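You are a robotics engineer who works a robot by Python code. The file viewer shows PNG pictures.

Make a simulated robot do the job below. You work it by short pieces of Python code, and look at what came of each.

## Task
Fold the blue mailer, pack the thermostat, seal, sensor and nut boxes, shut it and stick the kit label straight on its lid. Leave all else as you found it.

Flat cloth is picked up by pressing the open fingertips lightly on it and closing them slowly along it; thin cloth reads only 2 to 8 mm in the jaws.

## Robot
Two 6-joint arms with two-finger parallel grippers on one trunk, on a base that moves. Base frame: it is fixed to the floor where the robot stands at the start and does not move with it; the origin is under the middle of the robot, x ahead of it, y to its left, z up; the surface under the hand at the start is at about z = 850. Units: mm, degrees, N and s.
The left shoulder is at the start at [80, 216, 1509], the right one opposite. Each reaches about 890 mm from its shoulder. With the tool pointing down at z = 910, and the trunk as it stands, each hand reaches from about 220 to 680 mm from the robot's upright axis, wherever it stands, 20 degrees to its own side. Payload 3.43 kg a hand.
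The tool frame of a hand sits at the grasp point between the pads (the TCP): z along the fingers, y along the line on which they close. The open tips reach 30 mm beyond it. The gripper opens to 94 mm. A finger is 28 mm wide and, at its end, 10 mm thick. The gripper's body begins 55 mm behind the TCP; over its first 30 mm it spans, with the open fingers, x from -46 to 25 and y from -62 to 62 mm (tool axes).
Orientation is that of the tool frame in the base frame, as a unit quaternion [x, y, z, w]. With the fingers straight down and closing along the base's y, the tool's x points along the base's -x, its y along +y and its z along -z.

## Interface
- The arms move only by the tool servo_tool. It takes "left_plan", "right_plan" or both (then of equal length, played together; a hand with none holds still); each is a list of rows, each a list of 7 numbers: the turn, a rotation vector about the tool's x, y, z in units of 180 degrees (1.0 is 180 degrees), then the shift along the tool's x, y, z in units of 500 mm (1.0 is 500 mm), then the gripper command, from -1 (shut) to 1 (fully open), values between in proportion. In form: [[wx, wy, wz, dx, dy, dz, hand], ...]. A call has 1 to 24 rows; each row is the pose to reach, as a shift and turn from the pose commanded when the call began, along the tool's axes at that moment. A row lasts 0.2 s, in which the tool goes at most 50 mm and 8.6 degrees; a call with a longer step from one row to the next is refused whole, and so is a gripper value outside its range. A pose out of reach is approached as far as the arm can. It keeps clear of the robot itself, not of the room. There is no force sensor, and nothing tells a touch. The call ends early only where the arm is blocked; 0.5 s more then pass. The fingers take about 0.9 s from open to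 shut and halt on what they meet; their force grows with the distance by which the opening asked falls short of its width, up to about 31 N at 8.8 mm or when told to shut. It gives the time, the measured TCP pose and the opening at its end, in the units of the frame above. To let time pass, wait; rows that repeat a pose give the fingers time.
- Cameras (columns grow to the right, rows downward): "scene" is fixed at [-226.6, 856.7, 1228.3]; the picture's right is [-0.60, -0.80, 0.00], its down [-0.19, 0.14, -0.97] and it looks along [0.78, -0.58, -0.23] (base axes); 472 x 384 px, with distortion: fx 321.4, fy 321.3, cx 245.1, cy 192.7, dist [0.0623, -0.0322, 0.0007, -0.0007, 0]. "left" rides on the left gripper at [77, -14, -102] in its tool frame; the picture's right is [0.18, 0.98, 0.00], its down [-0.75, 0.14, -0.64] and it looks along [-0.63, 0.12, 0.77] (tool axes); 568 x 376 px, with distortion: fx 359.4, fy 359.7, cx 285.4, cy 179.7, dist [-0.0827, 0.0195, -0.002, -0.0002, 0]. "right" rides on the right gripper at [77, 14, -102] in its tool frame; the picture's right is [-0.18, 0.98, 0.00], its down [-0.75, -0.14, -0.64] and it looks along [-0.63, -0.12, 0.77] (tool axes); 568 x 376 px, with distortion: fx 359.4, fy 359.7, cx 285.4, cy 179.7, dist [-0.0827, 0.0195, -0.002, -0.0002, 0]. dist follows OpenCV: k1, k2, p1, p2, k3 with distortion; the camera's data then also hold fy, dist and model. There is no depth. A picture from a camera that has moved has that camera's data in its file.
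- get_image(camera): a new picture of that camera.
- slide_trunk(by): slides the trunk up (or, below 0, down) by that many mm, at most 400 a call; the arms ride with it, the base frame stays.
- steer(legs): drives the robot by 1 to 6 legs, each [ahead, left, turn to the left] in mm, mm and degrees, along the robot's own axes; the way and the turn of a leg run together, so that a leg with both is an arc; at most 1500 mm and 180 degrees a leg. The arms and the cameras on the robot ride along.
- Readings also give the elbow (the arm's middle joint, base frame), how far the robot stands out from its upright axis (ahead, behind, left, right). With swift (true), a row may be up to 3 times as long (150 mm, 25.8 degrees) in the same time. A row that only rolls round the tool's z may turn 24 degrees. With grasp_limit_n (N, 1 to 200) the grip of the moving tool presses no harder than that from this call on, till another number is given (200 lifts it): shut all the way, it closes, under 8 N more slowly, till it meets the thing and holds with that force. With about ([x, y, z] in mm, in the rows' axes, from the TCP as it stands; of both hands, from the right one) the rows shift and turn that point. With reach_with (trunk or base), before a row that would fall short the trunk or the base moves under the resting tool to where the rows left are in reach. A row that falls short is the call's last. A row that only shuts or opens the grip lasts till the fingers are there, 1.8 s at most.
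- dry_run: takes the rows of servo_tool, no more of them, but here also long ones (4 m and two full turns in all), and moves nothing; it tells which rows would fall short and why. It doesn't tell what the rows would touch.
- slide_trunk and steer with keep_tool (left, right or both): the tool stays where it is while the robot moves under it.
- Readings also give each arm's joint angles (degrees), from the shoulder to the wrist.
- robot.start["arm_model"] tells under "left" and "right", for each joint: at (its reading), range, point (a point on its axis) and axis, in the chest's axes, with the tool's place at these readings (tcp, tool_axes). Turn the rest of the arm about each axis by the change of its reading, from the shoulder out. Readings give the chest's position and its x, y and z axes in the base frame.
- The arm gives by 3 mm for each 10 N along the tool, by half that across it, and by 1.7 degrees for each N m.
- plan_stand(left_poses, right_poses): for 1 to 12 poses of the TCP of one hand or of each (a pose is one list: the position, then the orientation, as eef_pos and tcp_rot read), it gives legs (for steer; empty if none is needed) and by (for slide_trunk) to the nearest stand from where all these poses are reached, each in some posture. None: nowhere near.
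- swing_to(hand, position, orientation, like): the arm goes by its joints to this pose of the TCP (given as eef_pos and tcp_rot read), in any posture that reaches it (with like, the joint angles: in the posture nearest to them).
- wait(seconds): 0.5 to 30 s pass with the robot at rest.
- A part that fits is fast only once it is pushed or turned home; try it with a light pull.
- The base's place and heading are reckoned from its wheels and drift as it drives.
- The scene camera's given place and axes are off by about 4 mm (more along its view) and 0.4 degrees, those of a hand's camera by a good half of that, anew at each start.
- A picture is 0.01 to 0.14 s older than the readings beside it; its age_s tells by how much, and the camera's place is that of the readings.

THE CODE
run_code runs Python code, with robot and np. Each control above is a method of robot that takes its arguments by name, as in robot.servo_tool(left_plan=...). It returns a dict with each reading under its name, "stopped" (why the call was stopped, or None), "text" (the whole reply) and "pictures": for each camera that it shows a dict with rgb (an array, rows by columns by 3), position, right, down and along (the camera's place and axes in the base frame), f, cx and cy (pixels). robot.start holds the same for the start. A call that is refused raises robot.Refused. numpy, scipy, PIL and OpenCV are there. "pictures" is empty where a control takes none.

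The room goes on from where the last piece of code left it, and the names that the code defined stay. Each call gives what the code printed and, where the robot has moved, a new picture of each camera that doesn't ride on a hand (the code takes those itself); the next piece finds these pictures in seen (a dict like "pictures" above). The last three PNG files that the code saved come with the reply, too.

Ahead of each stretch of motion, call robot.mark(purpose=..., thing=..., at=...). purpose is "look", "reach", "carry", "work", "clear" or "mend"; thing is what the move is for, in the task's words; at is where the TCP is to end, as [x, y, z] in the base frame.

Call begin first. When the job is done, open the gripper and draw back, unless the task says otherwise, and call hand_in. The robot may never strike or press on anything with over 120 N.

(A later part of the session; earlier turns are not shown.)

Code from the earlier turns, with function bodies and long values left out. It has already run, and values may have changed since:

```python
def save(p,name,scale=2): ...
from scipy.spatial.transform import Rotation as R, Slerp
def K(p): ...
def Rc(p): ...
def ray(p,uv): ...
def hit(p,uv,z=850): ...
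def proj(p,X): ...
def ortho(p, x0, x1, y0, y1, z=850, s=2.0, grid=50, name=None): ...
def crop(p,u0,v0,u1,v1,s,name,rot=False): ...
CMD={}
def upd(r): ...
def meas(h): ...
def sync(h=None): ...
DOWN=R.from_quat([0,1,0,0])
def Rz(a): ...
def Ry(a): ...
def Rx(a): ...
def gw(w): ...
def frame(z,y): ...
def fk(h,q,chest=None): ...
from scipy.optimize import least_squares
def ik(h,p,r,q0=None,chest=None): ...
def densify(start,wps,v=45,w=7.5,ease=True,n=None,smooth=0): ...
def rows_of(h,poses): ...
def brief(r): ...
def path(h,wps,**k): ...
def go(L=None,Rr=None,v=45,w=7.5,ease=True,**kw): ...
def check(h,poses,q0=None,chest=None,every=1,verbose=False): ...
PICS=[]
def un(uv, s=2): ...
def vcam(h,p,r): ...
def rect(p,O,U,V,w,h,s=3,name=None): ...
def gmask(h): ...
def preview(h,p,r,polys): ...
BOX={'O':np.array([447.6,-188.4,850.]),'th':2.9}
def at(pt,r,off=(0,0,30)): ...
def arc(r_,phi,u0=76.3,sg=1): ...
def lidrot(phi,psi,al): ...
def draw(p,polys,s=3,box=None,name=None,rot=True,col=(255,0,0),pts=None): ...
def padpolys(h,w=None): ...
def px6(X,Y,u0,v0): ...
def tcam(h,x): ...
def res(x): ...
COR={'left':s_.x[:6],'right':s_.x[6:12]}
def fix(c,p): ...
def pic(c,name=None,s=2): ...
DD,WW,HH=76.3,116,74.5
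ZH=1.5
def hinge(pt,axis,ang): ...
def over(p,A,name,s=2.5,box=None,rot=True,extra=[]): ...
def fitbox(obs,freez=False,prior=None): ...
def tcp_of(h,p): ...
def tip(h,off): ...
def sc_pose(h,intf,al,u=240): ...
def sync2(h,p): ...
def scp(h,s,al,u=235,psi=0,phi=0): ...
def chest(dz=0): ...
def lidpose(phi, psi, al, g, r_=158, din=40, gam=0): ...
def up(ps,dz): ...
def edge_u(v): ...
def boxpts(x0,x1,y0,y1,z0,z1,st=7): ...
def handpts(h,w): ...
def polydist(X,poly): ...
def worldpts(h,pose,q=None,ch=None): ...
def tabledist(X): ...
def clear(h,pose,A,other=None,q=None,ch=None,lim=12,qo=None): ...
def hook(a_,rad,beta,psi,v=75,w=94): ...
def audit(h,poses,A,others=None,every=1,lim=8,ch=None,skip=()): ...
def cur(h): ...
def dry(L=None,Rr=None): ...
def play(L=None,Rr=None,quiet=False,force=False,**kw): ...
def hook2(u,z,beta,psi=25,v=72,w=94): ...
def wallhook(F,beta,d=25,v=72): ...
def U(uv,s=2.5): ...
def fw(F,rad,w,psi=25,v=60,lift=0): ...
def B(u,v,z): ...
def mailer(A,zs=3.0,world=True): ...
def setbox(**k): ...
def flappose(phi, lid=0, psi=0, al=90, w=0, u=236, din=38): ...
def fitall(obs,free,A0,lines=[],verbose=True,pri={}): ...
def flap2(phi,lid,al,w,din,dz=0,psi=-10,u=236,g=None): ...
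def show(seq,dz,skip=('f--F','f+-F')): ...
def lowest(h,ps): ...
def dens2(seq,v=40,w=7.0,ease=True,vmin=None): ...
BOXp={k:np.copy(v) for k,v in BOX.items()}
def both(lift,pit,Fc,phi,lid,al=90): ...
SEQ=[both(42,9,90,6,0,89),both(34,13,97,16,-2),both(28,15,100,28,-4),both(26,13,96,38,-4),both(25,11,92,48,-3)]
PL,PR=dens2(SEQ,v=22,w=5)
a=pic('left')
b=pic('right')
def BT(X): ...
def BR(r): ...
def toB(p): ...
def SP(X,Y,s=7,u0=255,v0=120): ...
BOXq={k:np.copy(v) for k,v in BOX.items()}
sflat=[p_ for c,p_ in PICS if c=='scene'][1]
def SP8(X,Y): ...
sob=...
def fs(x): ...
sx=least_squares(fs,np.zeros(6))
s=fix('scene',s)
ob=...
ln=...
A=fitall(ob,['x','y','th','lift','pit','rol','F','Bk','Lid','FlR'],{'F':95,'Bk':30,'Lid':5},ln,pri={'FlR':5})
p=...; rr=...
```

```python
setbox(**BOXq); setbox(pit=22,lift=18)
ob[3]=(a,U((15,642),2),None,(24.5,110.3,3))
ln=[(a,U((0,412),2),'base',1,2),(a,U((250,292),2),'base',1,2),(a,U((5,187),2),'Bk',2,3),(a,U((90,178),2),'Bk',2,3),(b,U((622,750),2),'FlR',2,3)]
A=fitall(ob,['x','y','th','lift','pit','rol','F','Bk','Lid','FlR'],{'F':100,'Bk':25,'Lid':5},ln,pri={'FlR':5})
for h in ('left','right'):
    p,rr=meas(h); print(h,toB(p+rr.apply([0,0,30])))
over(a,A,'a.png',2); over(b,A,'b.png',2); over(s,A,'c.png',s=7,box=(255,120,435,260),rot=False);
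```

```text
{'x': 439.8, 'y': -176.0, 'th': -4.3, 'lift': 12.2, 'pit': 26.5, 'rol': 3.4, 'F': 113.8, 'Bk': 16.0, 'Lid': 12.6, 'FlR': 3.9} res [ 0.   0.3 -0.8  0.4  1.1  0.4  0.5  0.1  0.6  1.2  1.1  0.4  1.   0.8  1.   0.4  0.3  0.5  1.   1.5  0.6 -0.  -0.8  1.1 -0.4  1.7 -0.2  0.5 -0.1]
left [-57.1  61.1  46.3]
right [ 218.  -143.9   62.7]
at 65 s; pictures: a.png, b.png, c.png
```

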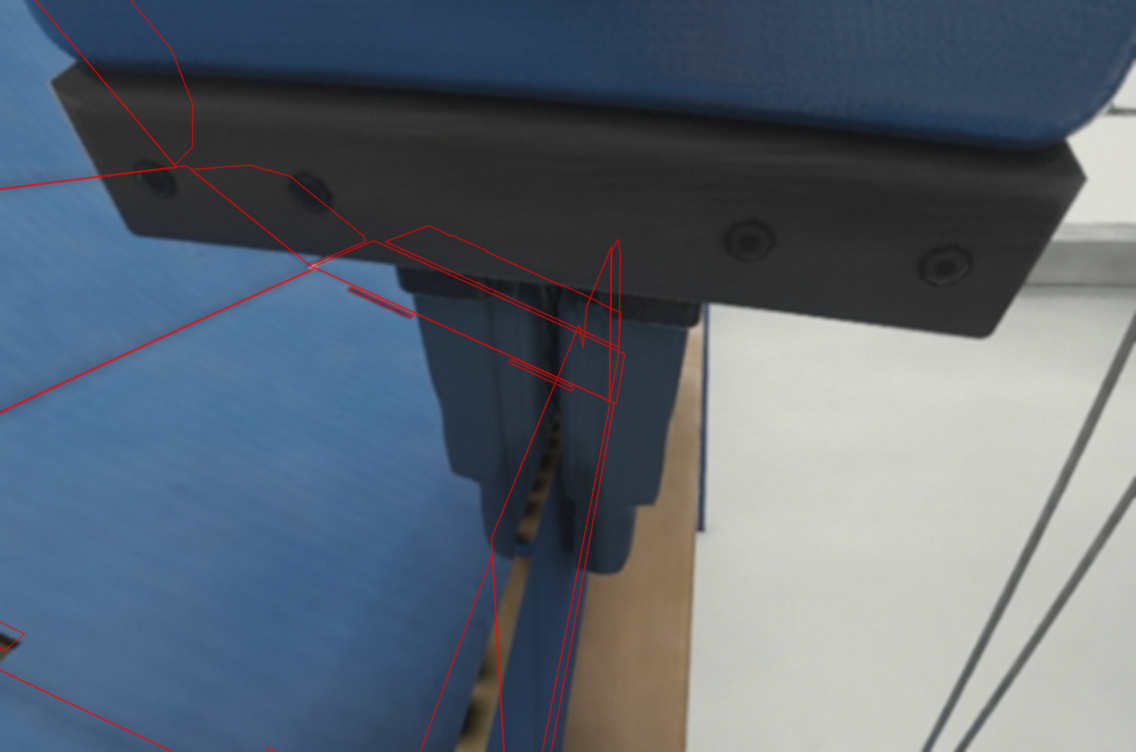

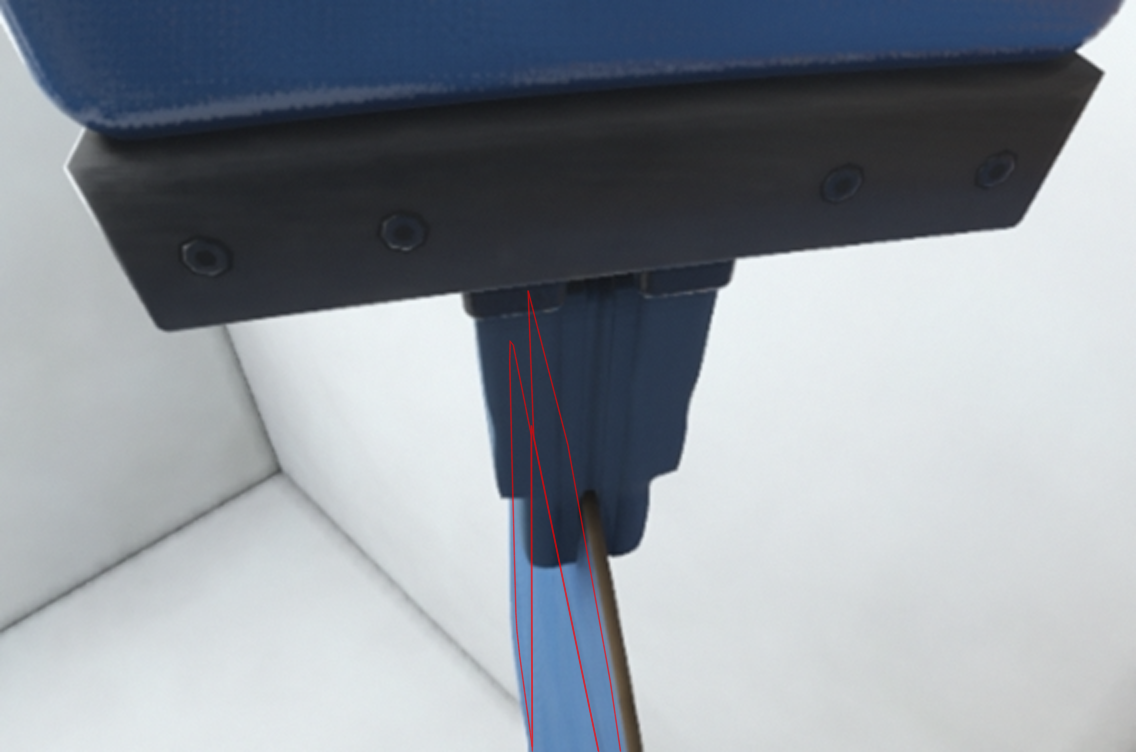

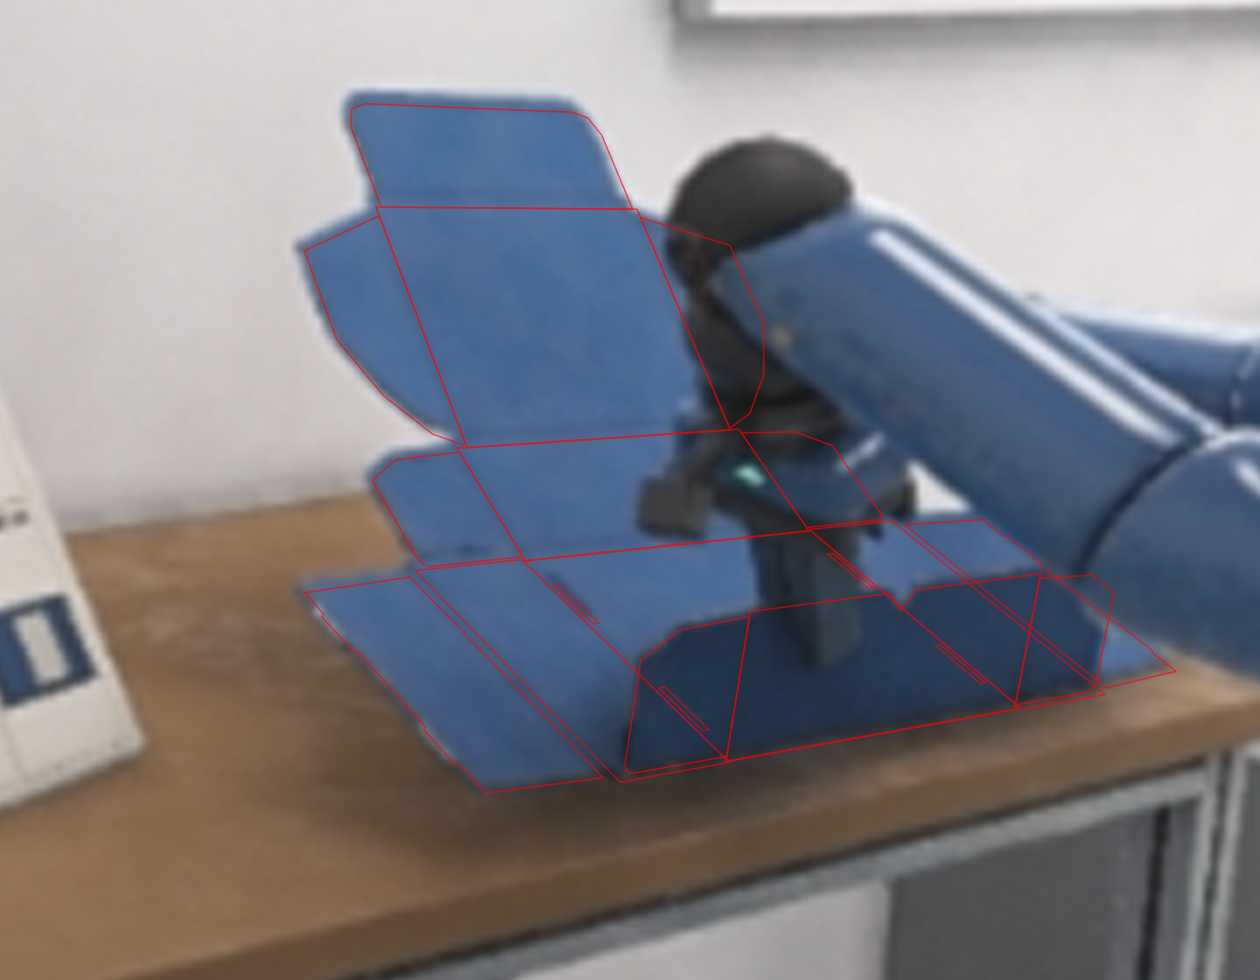

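```python
setbox(O=(440,-177,850),th=-5,rol=0)
def both(pit,Ft,phi,lid,al=90,rad=49,lift=0):
    setbox(lift=lift,pit=0); l=fw(Ft,rad-1,0,v=61)[:2]+(-1,); setbox(pit=pit)
    return l,flap2(phi,lid,al,6.6,28,0,psi=-12.7,u=226,g=-1),{'F':Ft+pit,'Bk':phi,'Lid':lid},(lift,pit)
SEQ=[both(25,85,20,13),both(19,86,35,12),both(12,87,50,11),both(6,87,66,10)]
BOXh={k:np.copy(v) for k,v in BOX.items()}; show(SEQ,0)
print(CMD['left'][0],SEQ[0][0][0],CMD['right'][0],SEQ[0][1][0])
PL,PR=dens2(SEQ,v=16,w=4)
robot.mark(purpose='work',thing='back wall and lid of the mailer',at=PR[-1][0].tolist())
play(PL,PR); print(len(PL)); A=SEQ[-1][2]
a=pic('left'); b=pic('right'); s=pic('scene'); over(a,A,'a.png',2); over(s,A,'c.png',s=7,box=(255,110,435,250),rot=False);
```

```text
[ 579. -362. 1032.] [ 19.  15.   0.  73. 101. -98. -58.] 0 | [  -8.  -17.    0.  129.   26. -105.  -80.] 0 [] []
[ 567. -361. 1030.] [  20.   15.    0.   73.  101. -100.  -66.] 0 | [  -8.  -16.    0.  129.   26. -106.  -79.] 0 [] []
[ 554. -360. 1021.] [  20.   14.    0.   72.  102. -102.  -74.] 0 | [  -7.  -15.    0.  128.   26. -107.  -79.] 0 [] []
[ 533. -358. 1012.] [  20.   12.    0.   73.  102. -105.  -84.] 0 | [  -7.  -15.    0.  128.   26. -107.  -79.] 0 [] []
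[363.5 -99.2 944.8] [363.9 -96.4 926.4] [ 577.8 -366.6 1032.1] [ 578.7 -362.4 1032.1]
dry: every row is in reach 
t=67.5 stop=None
 l [367.7 -95.9 925.1] w=6.5 err=[ 1.2  0.7 -1.5] 0.8deg q=[  -7.  -15.    0.  128.   26. -107.  -79.]
 r [ 535.  -359.3 1015.6] w=2.1 err=[ 1.6 -0.8  3.3] 0.6deg q=[  21.   11.    0.   74.  102. -104.  -84.]
9
at 68 s; pictures: scene, a.png, c.png
```

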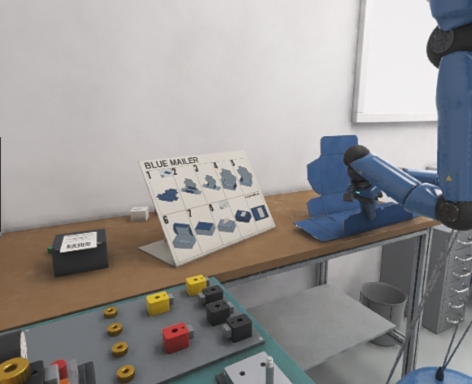

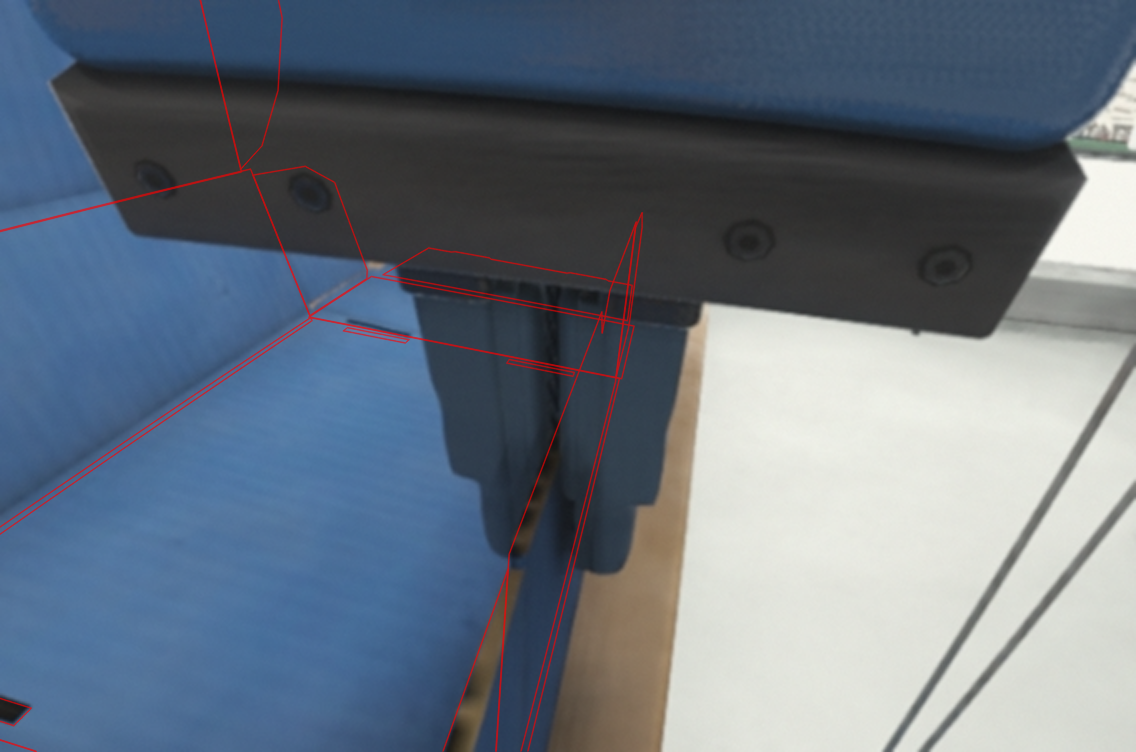

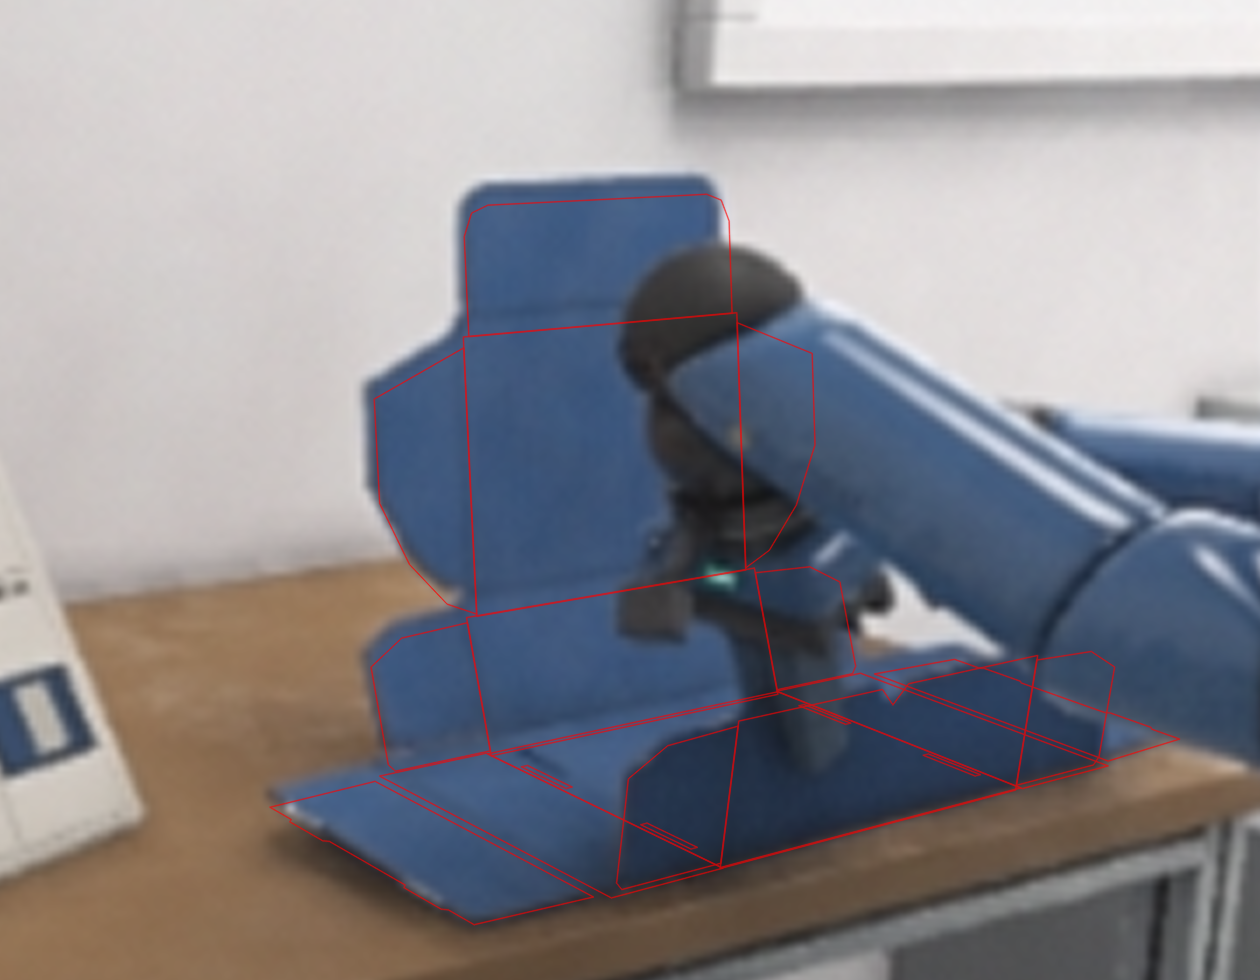

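```python
def both(pit,Ft,phi,lid,al=90,rad=48.5,lift=0):
    setbox(lift=lift,pit=0); l=fw(Ft,rad-1,0,v=61)[:2]+(-1,); setbox(pit=pit)
    return l,flap2(phi,lid,al,6.6,28,0,psi=-12.7,u=226,g=-1),{'F':Ft+pit,'Bk':phi,'Lid':lid},(lift,pit)
SEQ=[both(4,80,85,7),both(3,70,105,4),both(3,62,120,0,93),both(3,58,132,-4,97),both(3,58,135,-6,97)]
BACK=[both(3,66,118,-2,93),both(2,78,100,0),both(1.5,88,85,0)]
BOXh={k:np.copy(v) for k,v in BOX.items()}
def show(seq,dz,skip=('f--F','f+-F'),lim=22):
    ql=qr=None; ch=chest(dz)
    for l,r_,A_,(li,pi) in seq:
        setbox(lift=li,pit=pi); ql,el=ik('left',l[0],l[1],ql,ch); qr,er=ik('right',r_[0],r_[1],qr,ch)
        print(np.round(r_[0]),np.round(qr),round(er),'|',np.round(ql),round(el),[x for x in clear('right',r_,A_,l,qr,ch,lim) if not x.startswith(skip)],[x for x in clear('left',l,A_,None,ql,ch,lim) if not x.startswith(skip)])
    setbox(**BOXh)
show(SEQ+BACK,0); PL,PR=dens2(SEQ+BACK,v=25,w=7); print(len(PL)); dry(PL,PR)
```

```text
[ 494. -355. 1011.] [  22.    7.    0.   79.  102. -109.  -96.] 0 | [ -8. -21.   0. 132.  25. -99. -82.] 0 ['cam-iR 19'] []
[ 450. -351. 1000.] [  23.    2.    0.   83.  101. -114. -112.] 0 | [ -9. -29.   0. 135.  24. -84. -88.] 0 ['cam-iR 11', 'cam-table 17'] []
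[ 420. -349.  985.] [  23.   -2.    0.   87.   98. -115. -125.] 16 | [-10. -36.   0. 135.  24. -71. -93.] 0 ['cam-iR 6', 'cam-table 12'] []
[ 400. -347.  969.] [  22.   -4.    0.   90.   93. -115. -135.] 31 | [-11. -39.   0. 135.  24. -64. -95.] 0 ['cam-iR 3', 'cam-table 10'] []
[ 396. -347.  965.] [  23.   -5.    0.   90.   92. -115. -137.] 32 | [-11. -39.   0. 135.  24. -64. -95.] 0 ['cam-iR 1', 'cam-table 8'] ['body-Tuck 15']
[ 427. -349.  989.] [  23.   -1.    0.   86.   98. -115. -120.] 12 | [ -9. -32.   0. 135.  23. -78. -90.] 0 ['cam-iR 7', 'cam-table 13'] []
[ 470. -353. 1003.] [  22.    4.    0.   81.  101. -111. -103.] 0 | [ -8. -23.   0. 133.  24. -96. -83.] 0 ['cam-iR 15', 'cam-table 19'] []
[ 510. -356. 1004.] [  21.    9.    0.   76.  102. -107.  -89.] 0 | [  -7.  -15.    0.  128.   26. -108.  -78.] 0 ['cam-iR 22'] []
19
dry: right hand would fall short: row 6, 7, 8, 9, 10, 11, 12, 13, 14 (row 6: joint 5 at its end (1 is at the shoulder); short by 8.0 mm and 3.0 degrees; another posture of the arm reaches the last pose; with reach_with the robot looks for a place from which the rows are in reach)
at 68 s; pictures: scene
```

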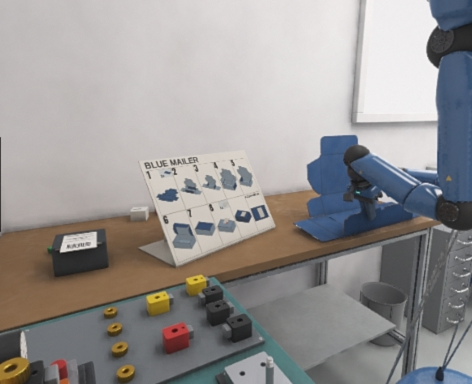

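```python
def bothp(Ft,phi,lid,psi,w=36,din=22,al=87,u=238,pit=1.5):
    setbox(lift=0,pit=0); l=fw(Ft,47.5,0,v=61)[:2]+(-1,); setbox(pit=pit)
    return l,flap2(phi,lid,al,w,din,0,psi=psi,u=u),{'F':Ft+pit,'Bk':phi,'Lid':lid},(0,pit)
SEQ=[bothp(84,72,5,-6,pit=4,u=232),bothp(76,90,4,2,pit=3),bothp(66,108,4,8),bothp(57,122,4,12),bothp(54,129,4,14),bothp(54,129,4,14)]
BACK=[bothp(60,115,2,12),bothp(74,95,0,6),bothp(86,78,0,2,w=70),bothp(88,66,0,0,w=94)]
show(SEQ+BACK,0,skip=('f--F','f+-F'))
```

```text
[ 516. -362. 1016.] [  23.    7.    0.   84.   96. -104.  -78.] 0 | [  -8.  -18.    0.  130.   25. -103.  -80.] 0 [] []
[ 471. -358. 1019.] [  25.    1.    0.   97.   91. -107.  -90.] 0 | [ -8. -24.   0. 133.  24. -93. -85.] 0 [] []
[ 427. -354. 1001.] [  28.   -7.    0.  105.   86. -108. -108.] 0 | [ -9. -32.   0. 135.  23. -78. -90.] 0 [] []
[ 394. -351.  979.] [  32.  -14.    0.  108.   83. -108. -127.] 0 | [-11. -39.   0. 135.  24. -62. -96.] 0 [] []
[ 379. -350.  965.] [  34.  -17.    0.  108.   82. -107. -137.] 0 | [-12. -41.   0. 134.  25. -57. -98.] 0 [] []
[ 379. -350.  965.] [  34.  -17.    0.  108.   82. -107. -137.] 0 | [-12. -41.   0. 134.  25. -57. -98.] 0 [] []
[ 412. -353.  993.] [  29.  -11.    0.  109.   83. -107. -114.] 0 | [-10. -37.   0. 135.  24. -68. -94.] 0 [] []
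[ 467. -358. 1015.] [  25.   -0.    0.  100.   87. -108.  -88.] 0 | [ -8. -26.   0. 134.  24. -90. -86.] 0 [] []
[ 499. -360. 1021.] [  23.    5.    0.   93.   90. -106.  -72.] 0 | [  -8.  -16.    0.  129.   26. -106.  -79.] 0 [] []
[ 522. -361. 1022.] [  22.    8.    0.   88.   90. -105.  -61.] 0 | [  -7.  -15.    0.  128.   26. -108.  -78.] 0 [] []
at 68 s; pictures: none, as the robot has not moved
```

```python
SEQ[-2]=SEQ[-1]=bothp(53,131,4,14)
robot.mark(purpose='work',thing='back wall and lid of the mailer',at=BACK[-1][1][0].tolist())
PL,PR=dens2(SEQ+BACK,v=27,w=7.5)
PL=[cur('left')]*2+PL; PR=[cur('right')[:2]+(gw(36),)]*2+PR; print(len(PL))
play(PL,PR); setbox(pit=0)
A={'F':88,'Bk':85}
a=pic('left'); b=pic('right'); s=pic('scene'); over(a,A,'a.png',2); over(b,A,'b.png',2); over(s,A,'c.png',s=7,box=(255,110,435,250),rot=False);
```

```text
27
dry: right hand would fall short: row 13 (row 13: the arm would meet the robot's body; short by 8.0 mm and 3.0 degrees; another posture of the arm reaches the last pose; with reach_with the robot looks for a place from which the rows are in reach) [np.int64(0), np.int64(1), np.int64(2), np.int64(3), np.int64(5), np.int64(6), np.int64(7), np.int64(8), np.int64(9), np.int64(10), np.int64(11), np.int64(12), np.int64(14), np.int64(15), np.int64(16), np.int64(17), np.int64(18), np.int64(19), np.int64(20), np.int64(21), np.int64(23), np.int64(24), np.int64(25), np.int64(26)]
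Traceback (most recent call last):
  File "code59", line 6, in <module>
    play(PL,PR); setbox(pit=0)
    ~~~~^^^^^^^
  File "code37", line 13, in play
    if not force and not dry(plans.get('left'),plans.get('right')): raise RuntimeError('dry run failed; nothing moved')
                                                                    ^^^^^^^^^^^^^^^^^^^^^^^^^^^^^^^^^^^^^^^^^^^^^^^^^^^
RuntimeError: dry run failed; nothing moved
at 68 s; pictures: scene
```

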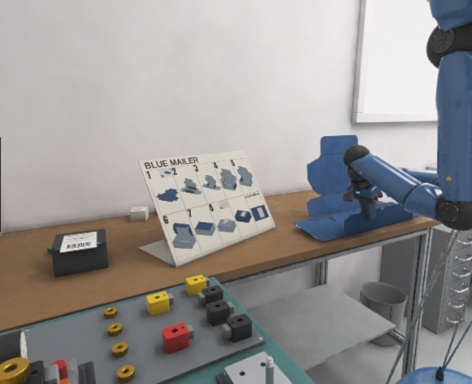

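```python
for psi,al in [(8,87),(6,85),(10,82),(14,80)]:
    x=bothp(53,131,4,psi,al=al); print(psi,al,ik('right',*x[1][:2])); show([x],0); dry([x[0]],[x[1]])
```

```text
8 87 (array([  33.2,  -15. ,    0. ,  102.8,   85.6, -110.7, -140.5]), np.float64(3.585573674590743e-13))
[ 376. -350.  960.] [  33.  -15.    0.  103.   86. -111. -141.] 0 | [-12. -42.   0. 134.  25. -55. -99.] 0 ['cam-iR 22', 'cam-table 22'] ['body-Tuck 19']
dry: every row is in reach 
6 85 (array([  33.1,  -14.7,    0. ,  100.6,   87.9, -110.8, -141.3]), np.float64(2.230513212165093e-13))
[ 376. -349.  960.] [  33.  -15.    0.  101.   88. -111. -141.] 0 | [-12. -42.   0. 134.  25. -55. -99.] 0 ['cam-iR 15', 'cam-table 17'] ['body-Tuck 19']
dry: every row is in reach 
10 82 (array([  34.3,  -17.4,    0. ,  103.2,   87.6, -107. , -142.1]), np.float64(3.2775658450988795e-13))
[ 376. -348.  960.] [  34.  -17.    0.  103.   88. -107. -142.] 0 | [-12. -42.   0. 134.  25. -55. -99.] 0 ['cam-iR 17', 'cam-table 18'] ['body-Tuck 19']
dry: right hand would fall short: row 1 (row 1: the arm would meet the robot's body; short by 7.0 mm and 2.0 degrees; the last pose is in reach with the trunk moved by 50.0 mm; with reach_with the robot looks for a place from which the rows are in reach) 
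14 80 (array([  35.1,  -19.9,    0. ,  105.8,   86.8, -103.5, -142.8]), np.float64(2.7042874786366847e-13))
[ 376. -348.  960.] [  35.  -20.    0.  106.   87. -103. -143.] 0 | [-12. -42.   0. 134.  25. -55. -99.] 0 ['cam-iR 21', 'cam-table 21'] ['body-Tuck 19']
dry: right hand would fall short: row 1 (row 1: the arm would meet the robot's body; short by 16.0 mm and 6.0 degrees; the last pose is in reach with the trunk moved by 100.0 mm; with reach_with the robot looks for a place from which the rows are in reach)
at 68 s; pictures: scene
```

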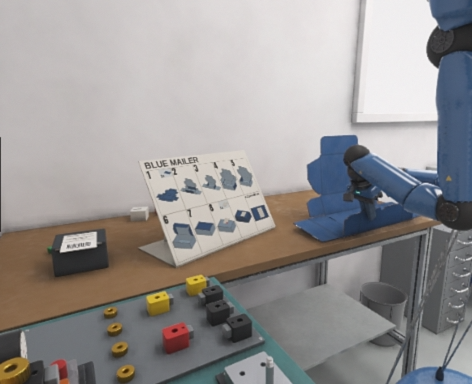

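```python
SEQ=[bothp(84,72,5,-6,pit=4,u=232),bothp(76,90,4,1,pit=3),bothp(66,108,4,6),bothp(57,122,4,8),bothp(53,130,4,8),bothp(53,130,4,8)]
BACK=[bothp(62,112,2,7),bothp(74,95,0,4),bothp(86,78,0,2,w=70),bothp(88,66,0,0,w=94)]
PL,PR=dens2(SEQ+BACK,v=32,w=8)
PL=[cur('left')]*2+PL; PR=[cur('right')[:2]+(gw(36),)]*2+PR; print(len(PL))
robot.mark(purpose='work',thing='back wall and lid of the mailer',at=BACK[-1][1][0].tolist())
play(PL,PR); setbox(pit=0)
A={'F':88,'Bk':85}
a=pic('left'); b=pic('right'); s=pic('scene'); over(a,A,'a.png',2); over(b,A,'b.png',2); over(s,A,'c.png',s=7,box=(255,110,435,250),rot=False);
```

```text
25
dry: every row is in reach 
t=74.1 stop=None
 l [369.6 -98.8 925.3] w=6.4 err=[ 1.8 -2.1 -0.8] 0.4deg q=[  -7.  -15.    0.  127.   27. -108.  -78.]
 r [ 523.5 -363.  1025.3] w=93.7 err=[ 1.8 -1.9  3.6] 0.2deg q=[  22.    9.    0.   88.   91. -105.  -61.]
at 74 s; pictures: scene, a.png, b.png, c.png
```

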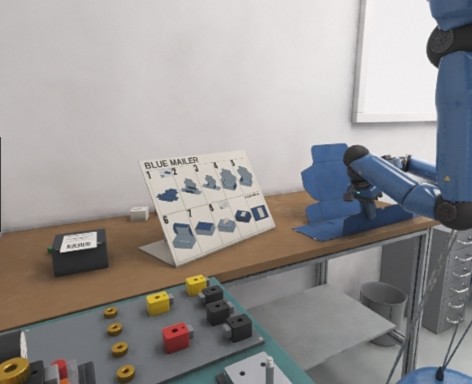

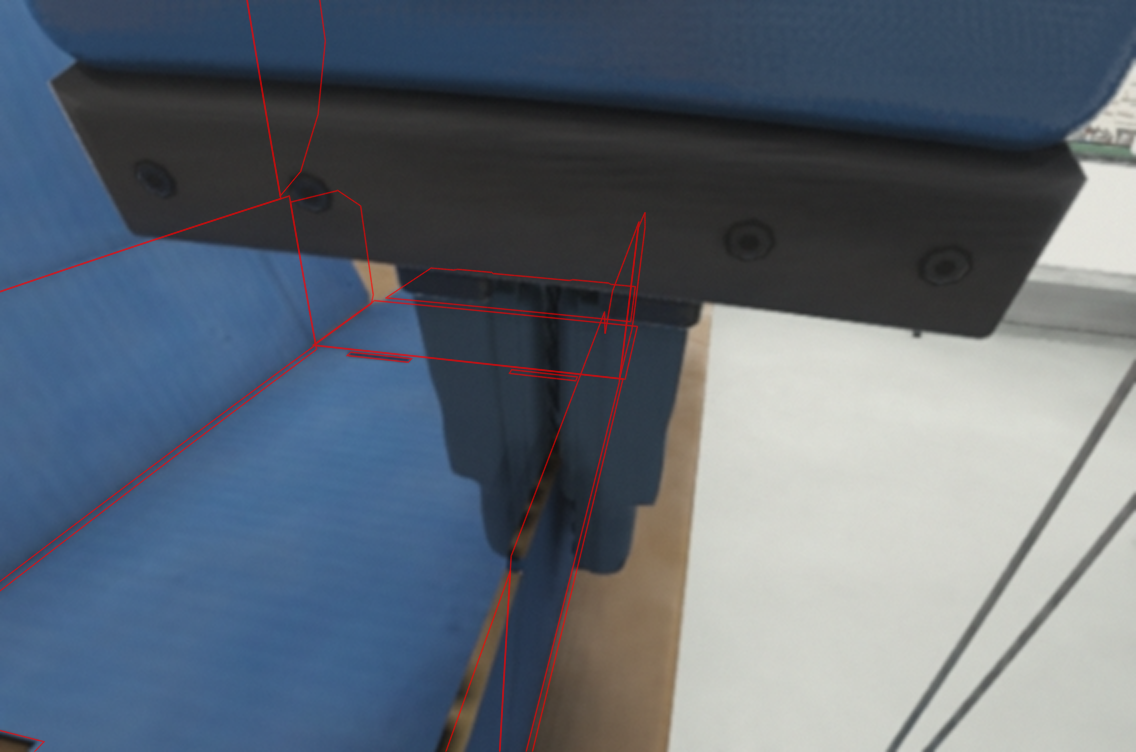

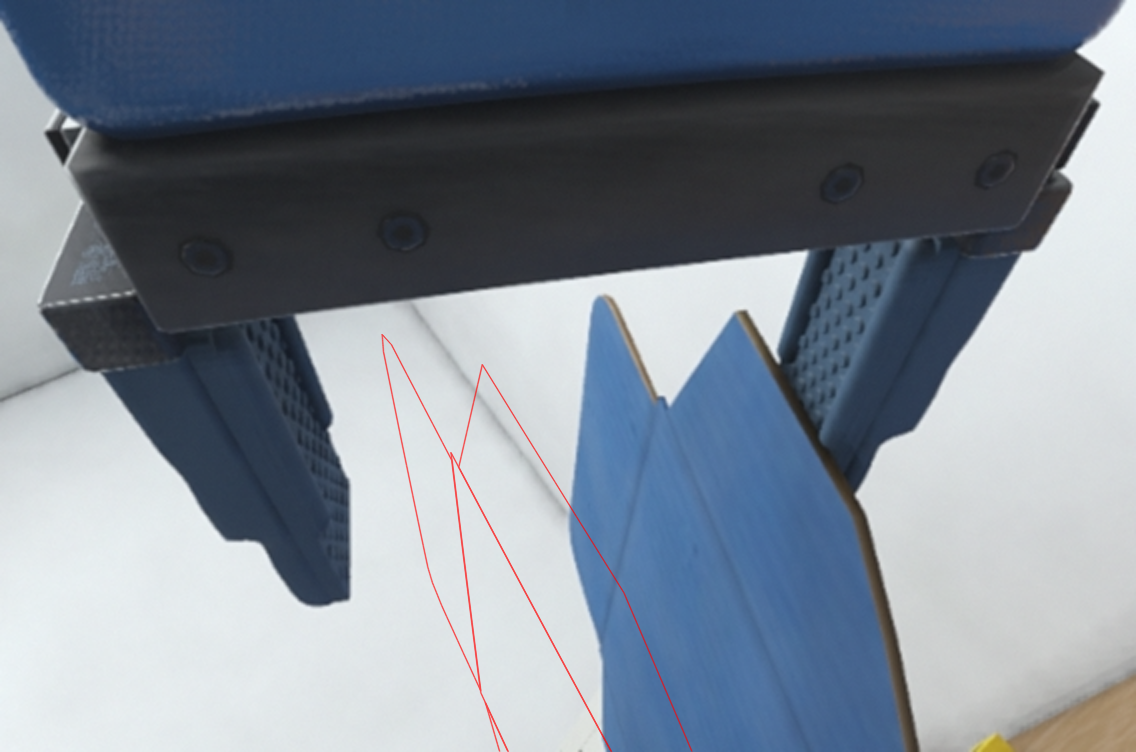

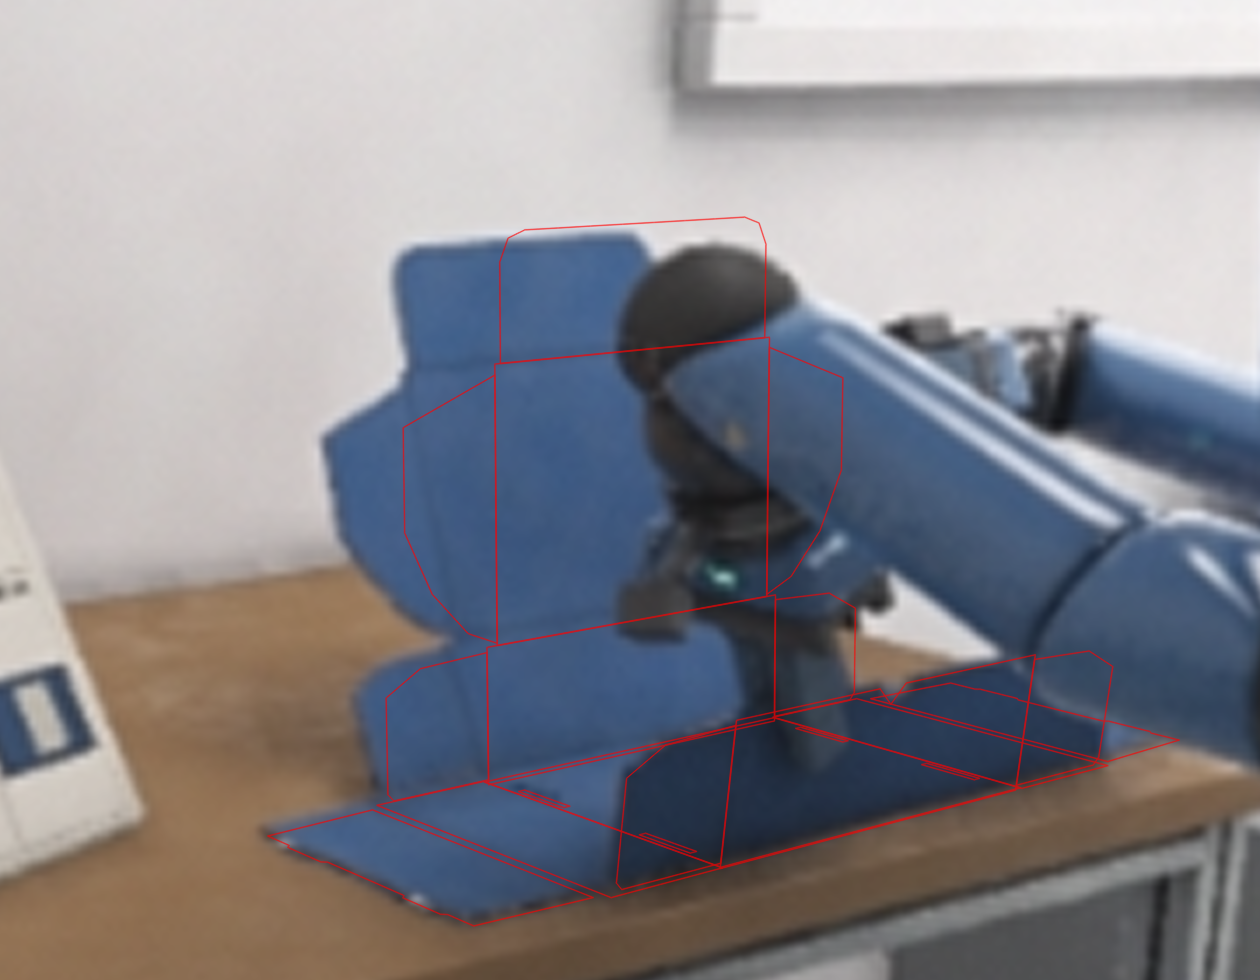

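```python
sync2('right',b)
T=bothp(88,46,0,-4,w=94,al=82,pit=0)[1]
robot.mark(purpose='clear',thing='back wall and lid of the mailer',at=T[0].tolist())
play(None,path('right',[T+(20,)]))
a=pic('left'); b=pic('right'); s=pic('scene'); A={'F':88,'Bk':60}
over(a,A,'a.png',2); over(b,A,'b.png',2); over(s,A,'c.png',s=7,box=(255,110,435,250),rot=False);
```

```text
reading vs picture [ 1.1 -2.3  1.6] [-0.1 -0.1 -0.1]
dry: every row is in reach 
t=75.9 stop=None
 l [369.4 -98.7 925.3] w=6.4 err=[ 1.6 -2.  -0.8] 0.4deg q=[  -7.  -15.    0.  127.   26. -107.  -78.]
 r [ 580.3 -363.   997.3] w=93.6 err=[-0.7 -0.7 -1.3] 0.3deg q=[ 20.  14.   0.  77.  87. -97. -45.]
at 76 s; pictures: scene, a.png, b.png, c.png
```

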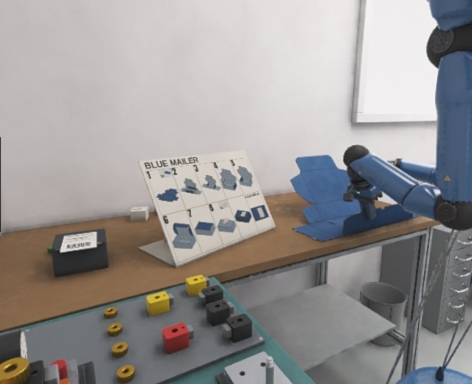

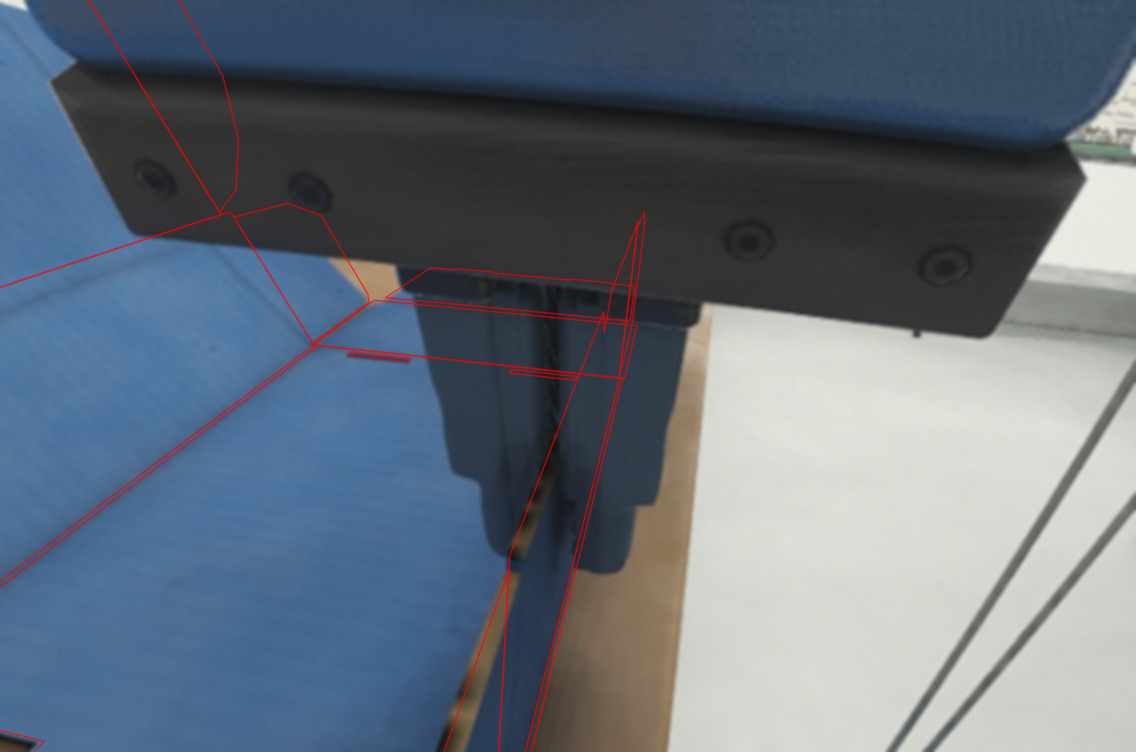

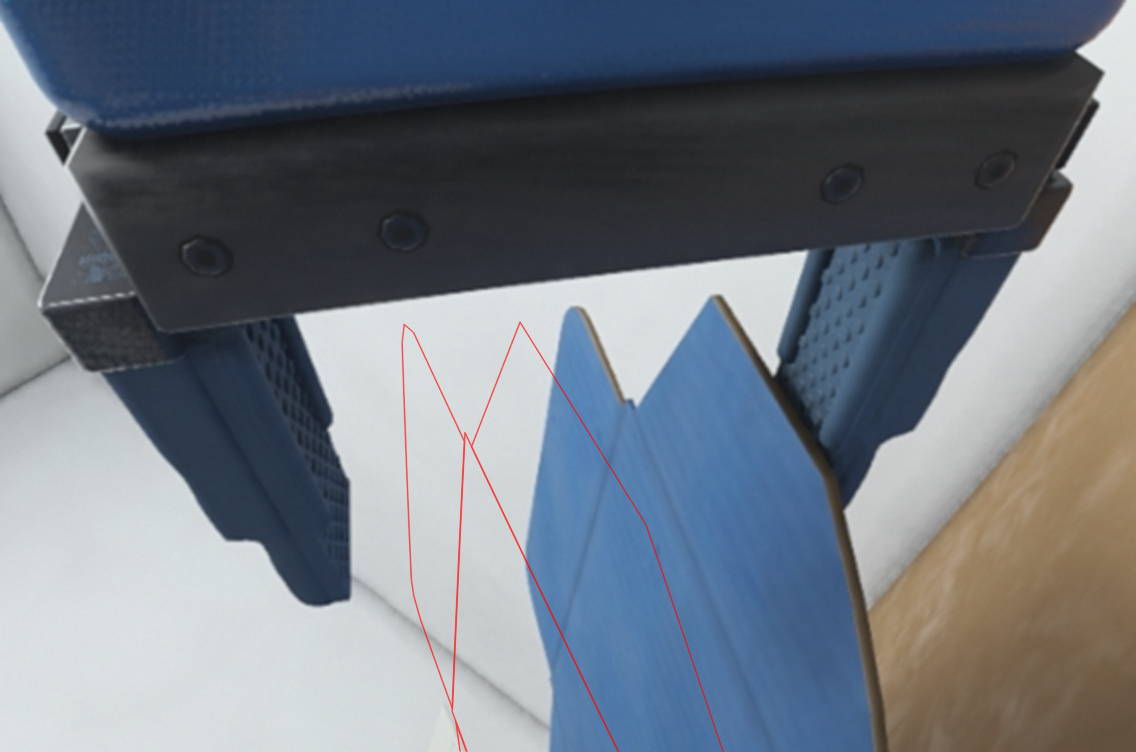

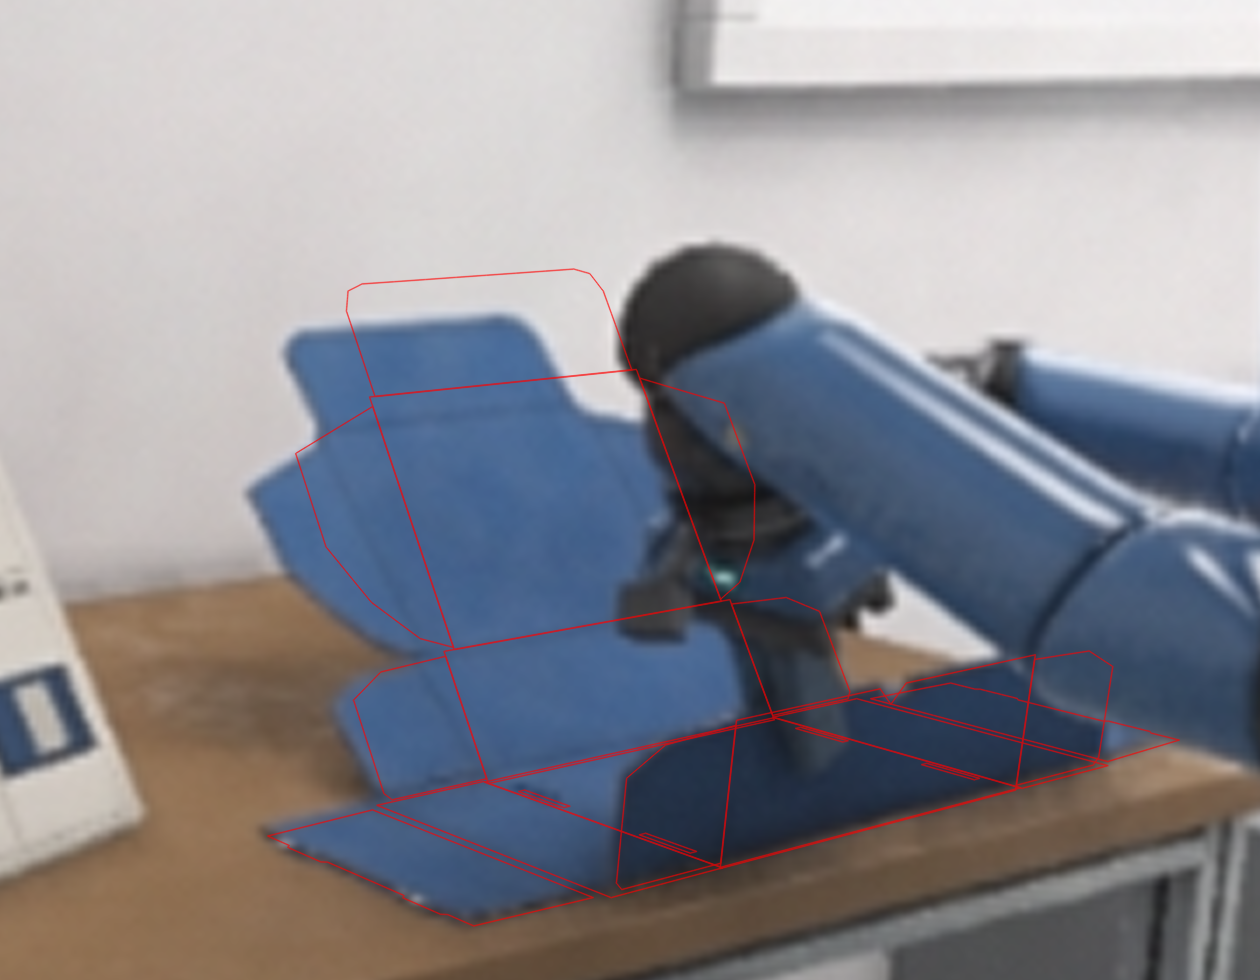

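```python
robot.mark(purpose='clear',thing='front wall of the mailer',at=CMD['left'][0].tolist())
play([cur('left')[:2]+(1.0,)])
a=pic('left'); s=pic('scene'); A={'F':75,'Bk':47}
over(a,A,'a.png',2.5); over(s,A,'c.png',s=7,box=(255,110,435,250),rot=False);
```

```text
dry: every row is in reach 
t=77.2 stop=None
 l [369.9 -98.8 925.1] w=93.8 err=[ 2.1 -2.1 -1. ] 0.5deg q=[  -7.  -15.    0.  127.   26. -107.  -78.]
 r [ 580.4 -363.2  997.2] w=93.6 err=[-0.6 -0.9 -1.4] 0.5deg q=[ 20.  14.   0.  77.  87. -97. -46.]
at 77 s; pictures: scene, a.png, c.png
```

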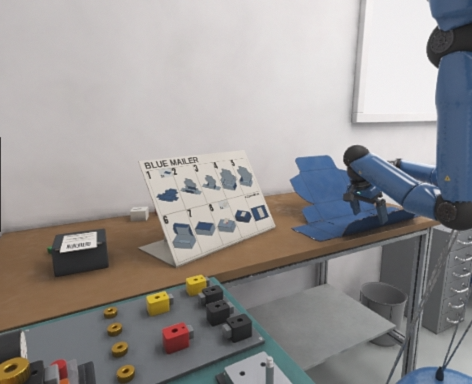

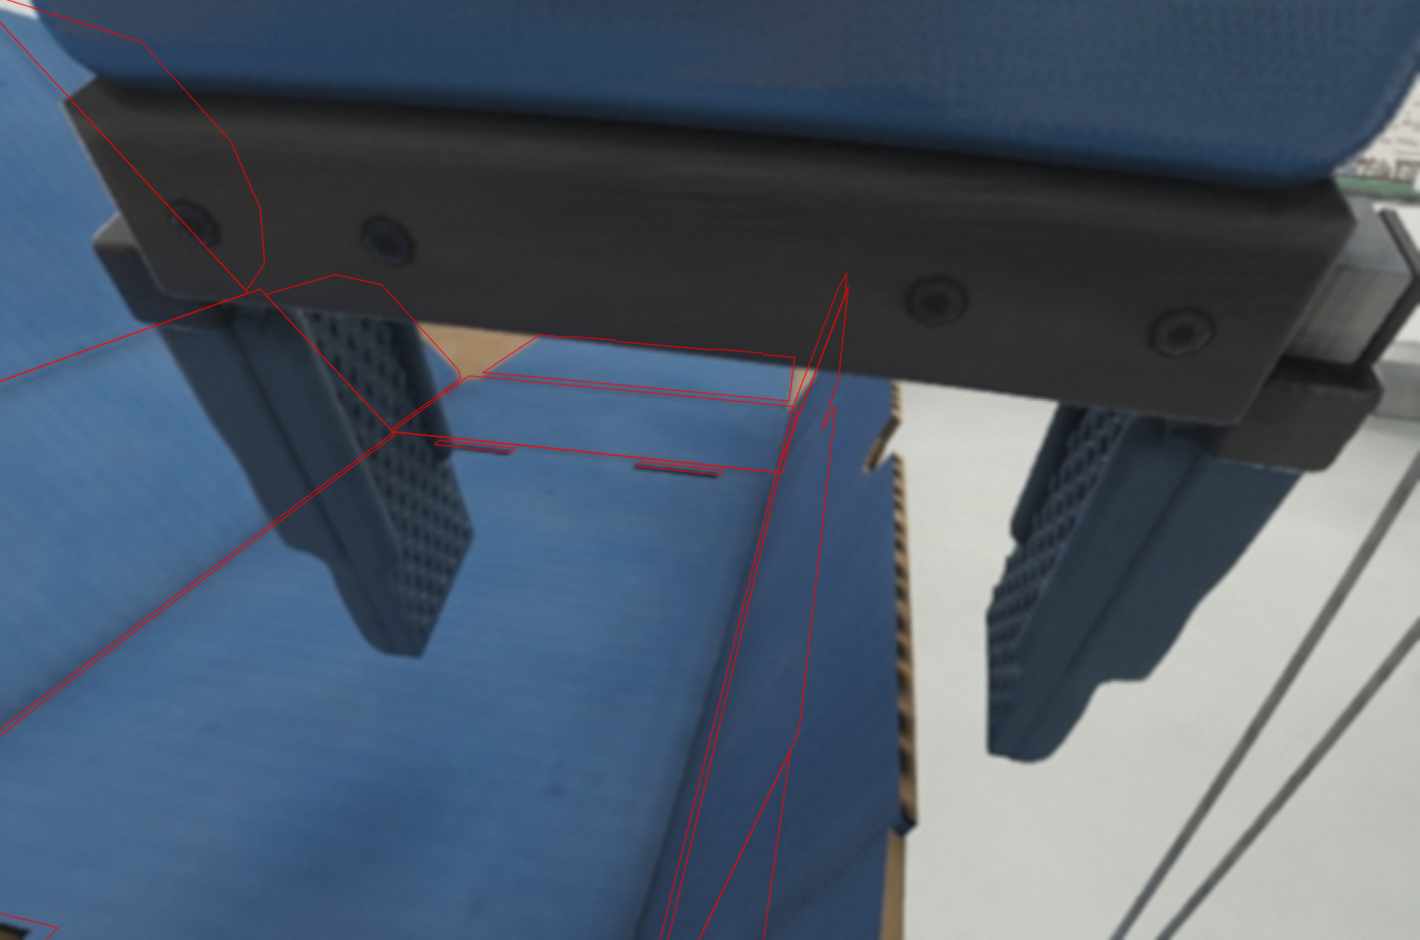

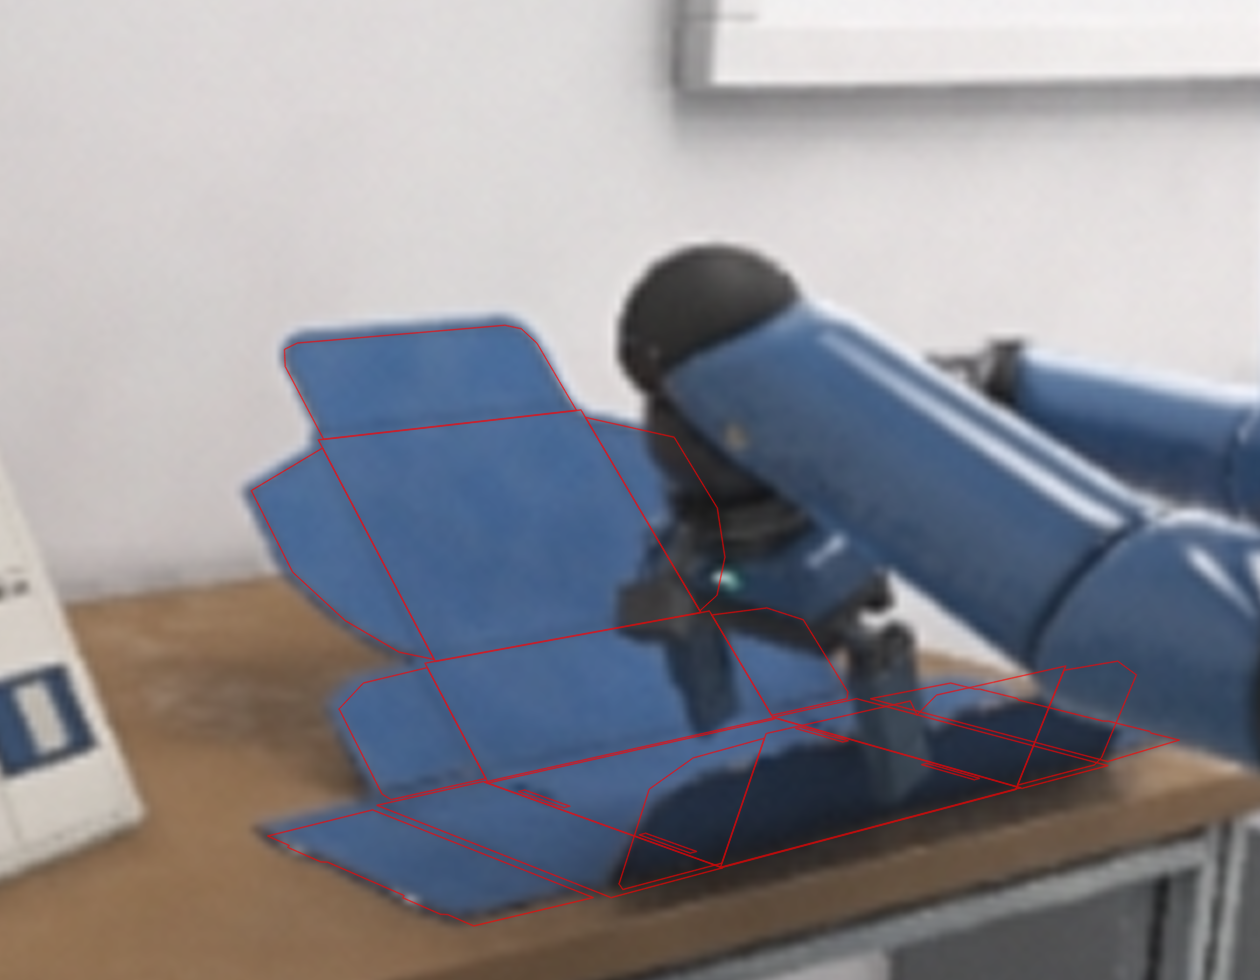

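```python
b=pic('right')
ob=[(a,U((637,466)),None,(-24.5,-110.3,3)),(a,U((718,474)),None,(-55.5,-110.3,3)),(a,U((512,451)),None,(24.5,-110.3,3)),(a,U((20,935)),None,(24.5,110.3,3)),(a,U((900,822)),'F',2),(a,U((892,458)),'F',3),
    (b,U((714,297),2),'FlR',4),(b,U((828,470),2),'FlR',3),(b,U((627,401),2),'Lid',3)]
ln=[(a,U((10,376)),'Bk',2,3),(a,U((640,930)),'base',3,0)]
A=fitall(ob,['x','y','th','F','Bk','Lid','FlR'],{'F':62,'Bk':47},ln,pri={'FlR':5})
over(a,A,'a.png',2.5);
```

```text
{'x': 443.3, 'y': -176.0, 'th': -6.2, 'F': 61.0, 'Bk': 43.4, 'Lid': 5.1, 'FlR': -0.8} res [ 0.8  0.4  0.2 -0.2  0.9  0.2  1.8 -0.1 -0.3  0.7 -2.   4.1 -0.9  2.3  0.5 -5.7  0.5  1.  -1.3  0.1]
at 77 s; pictures: a.png
```

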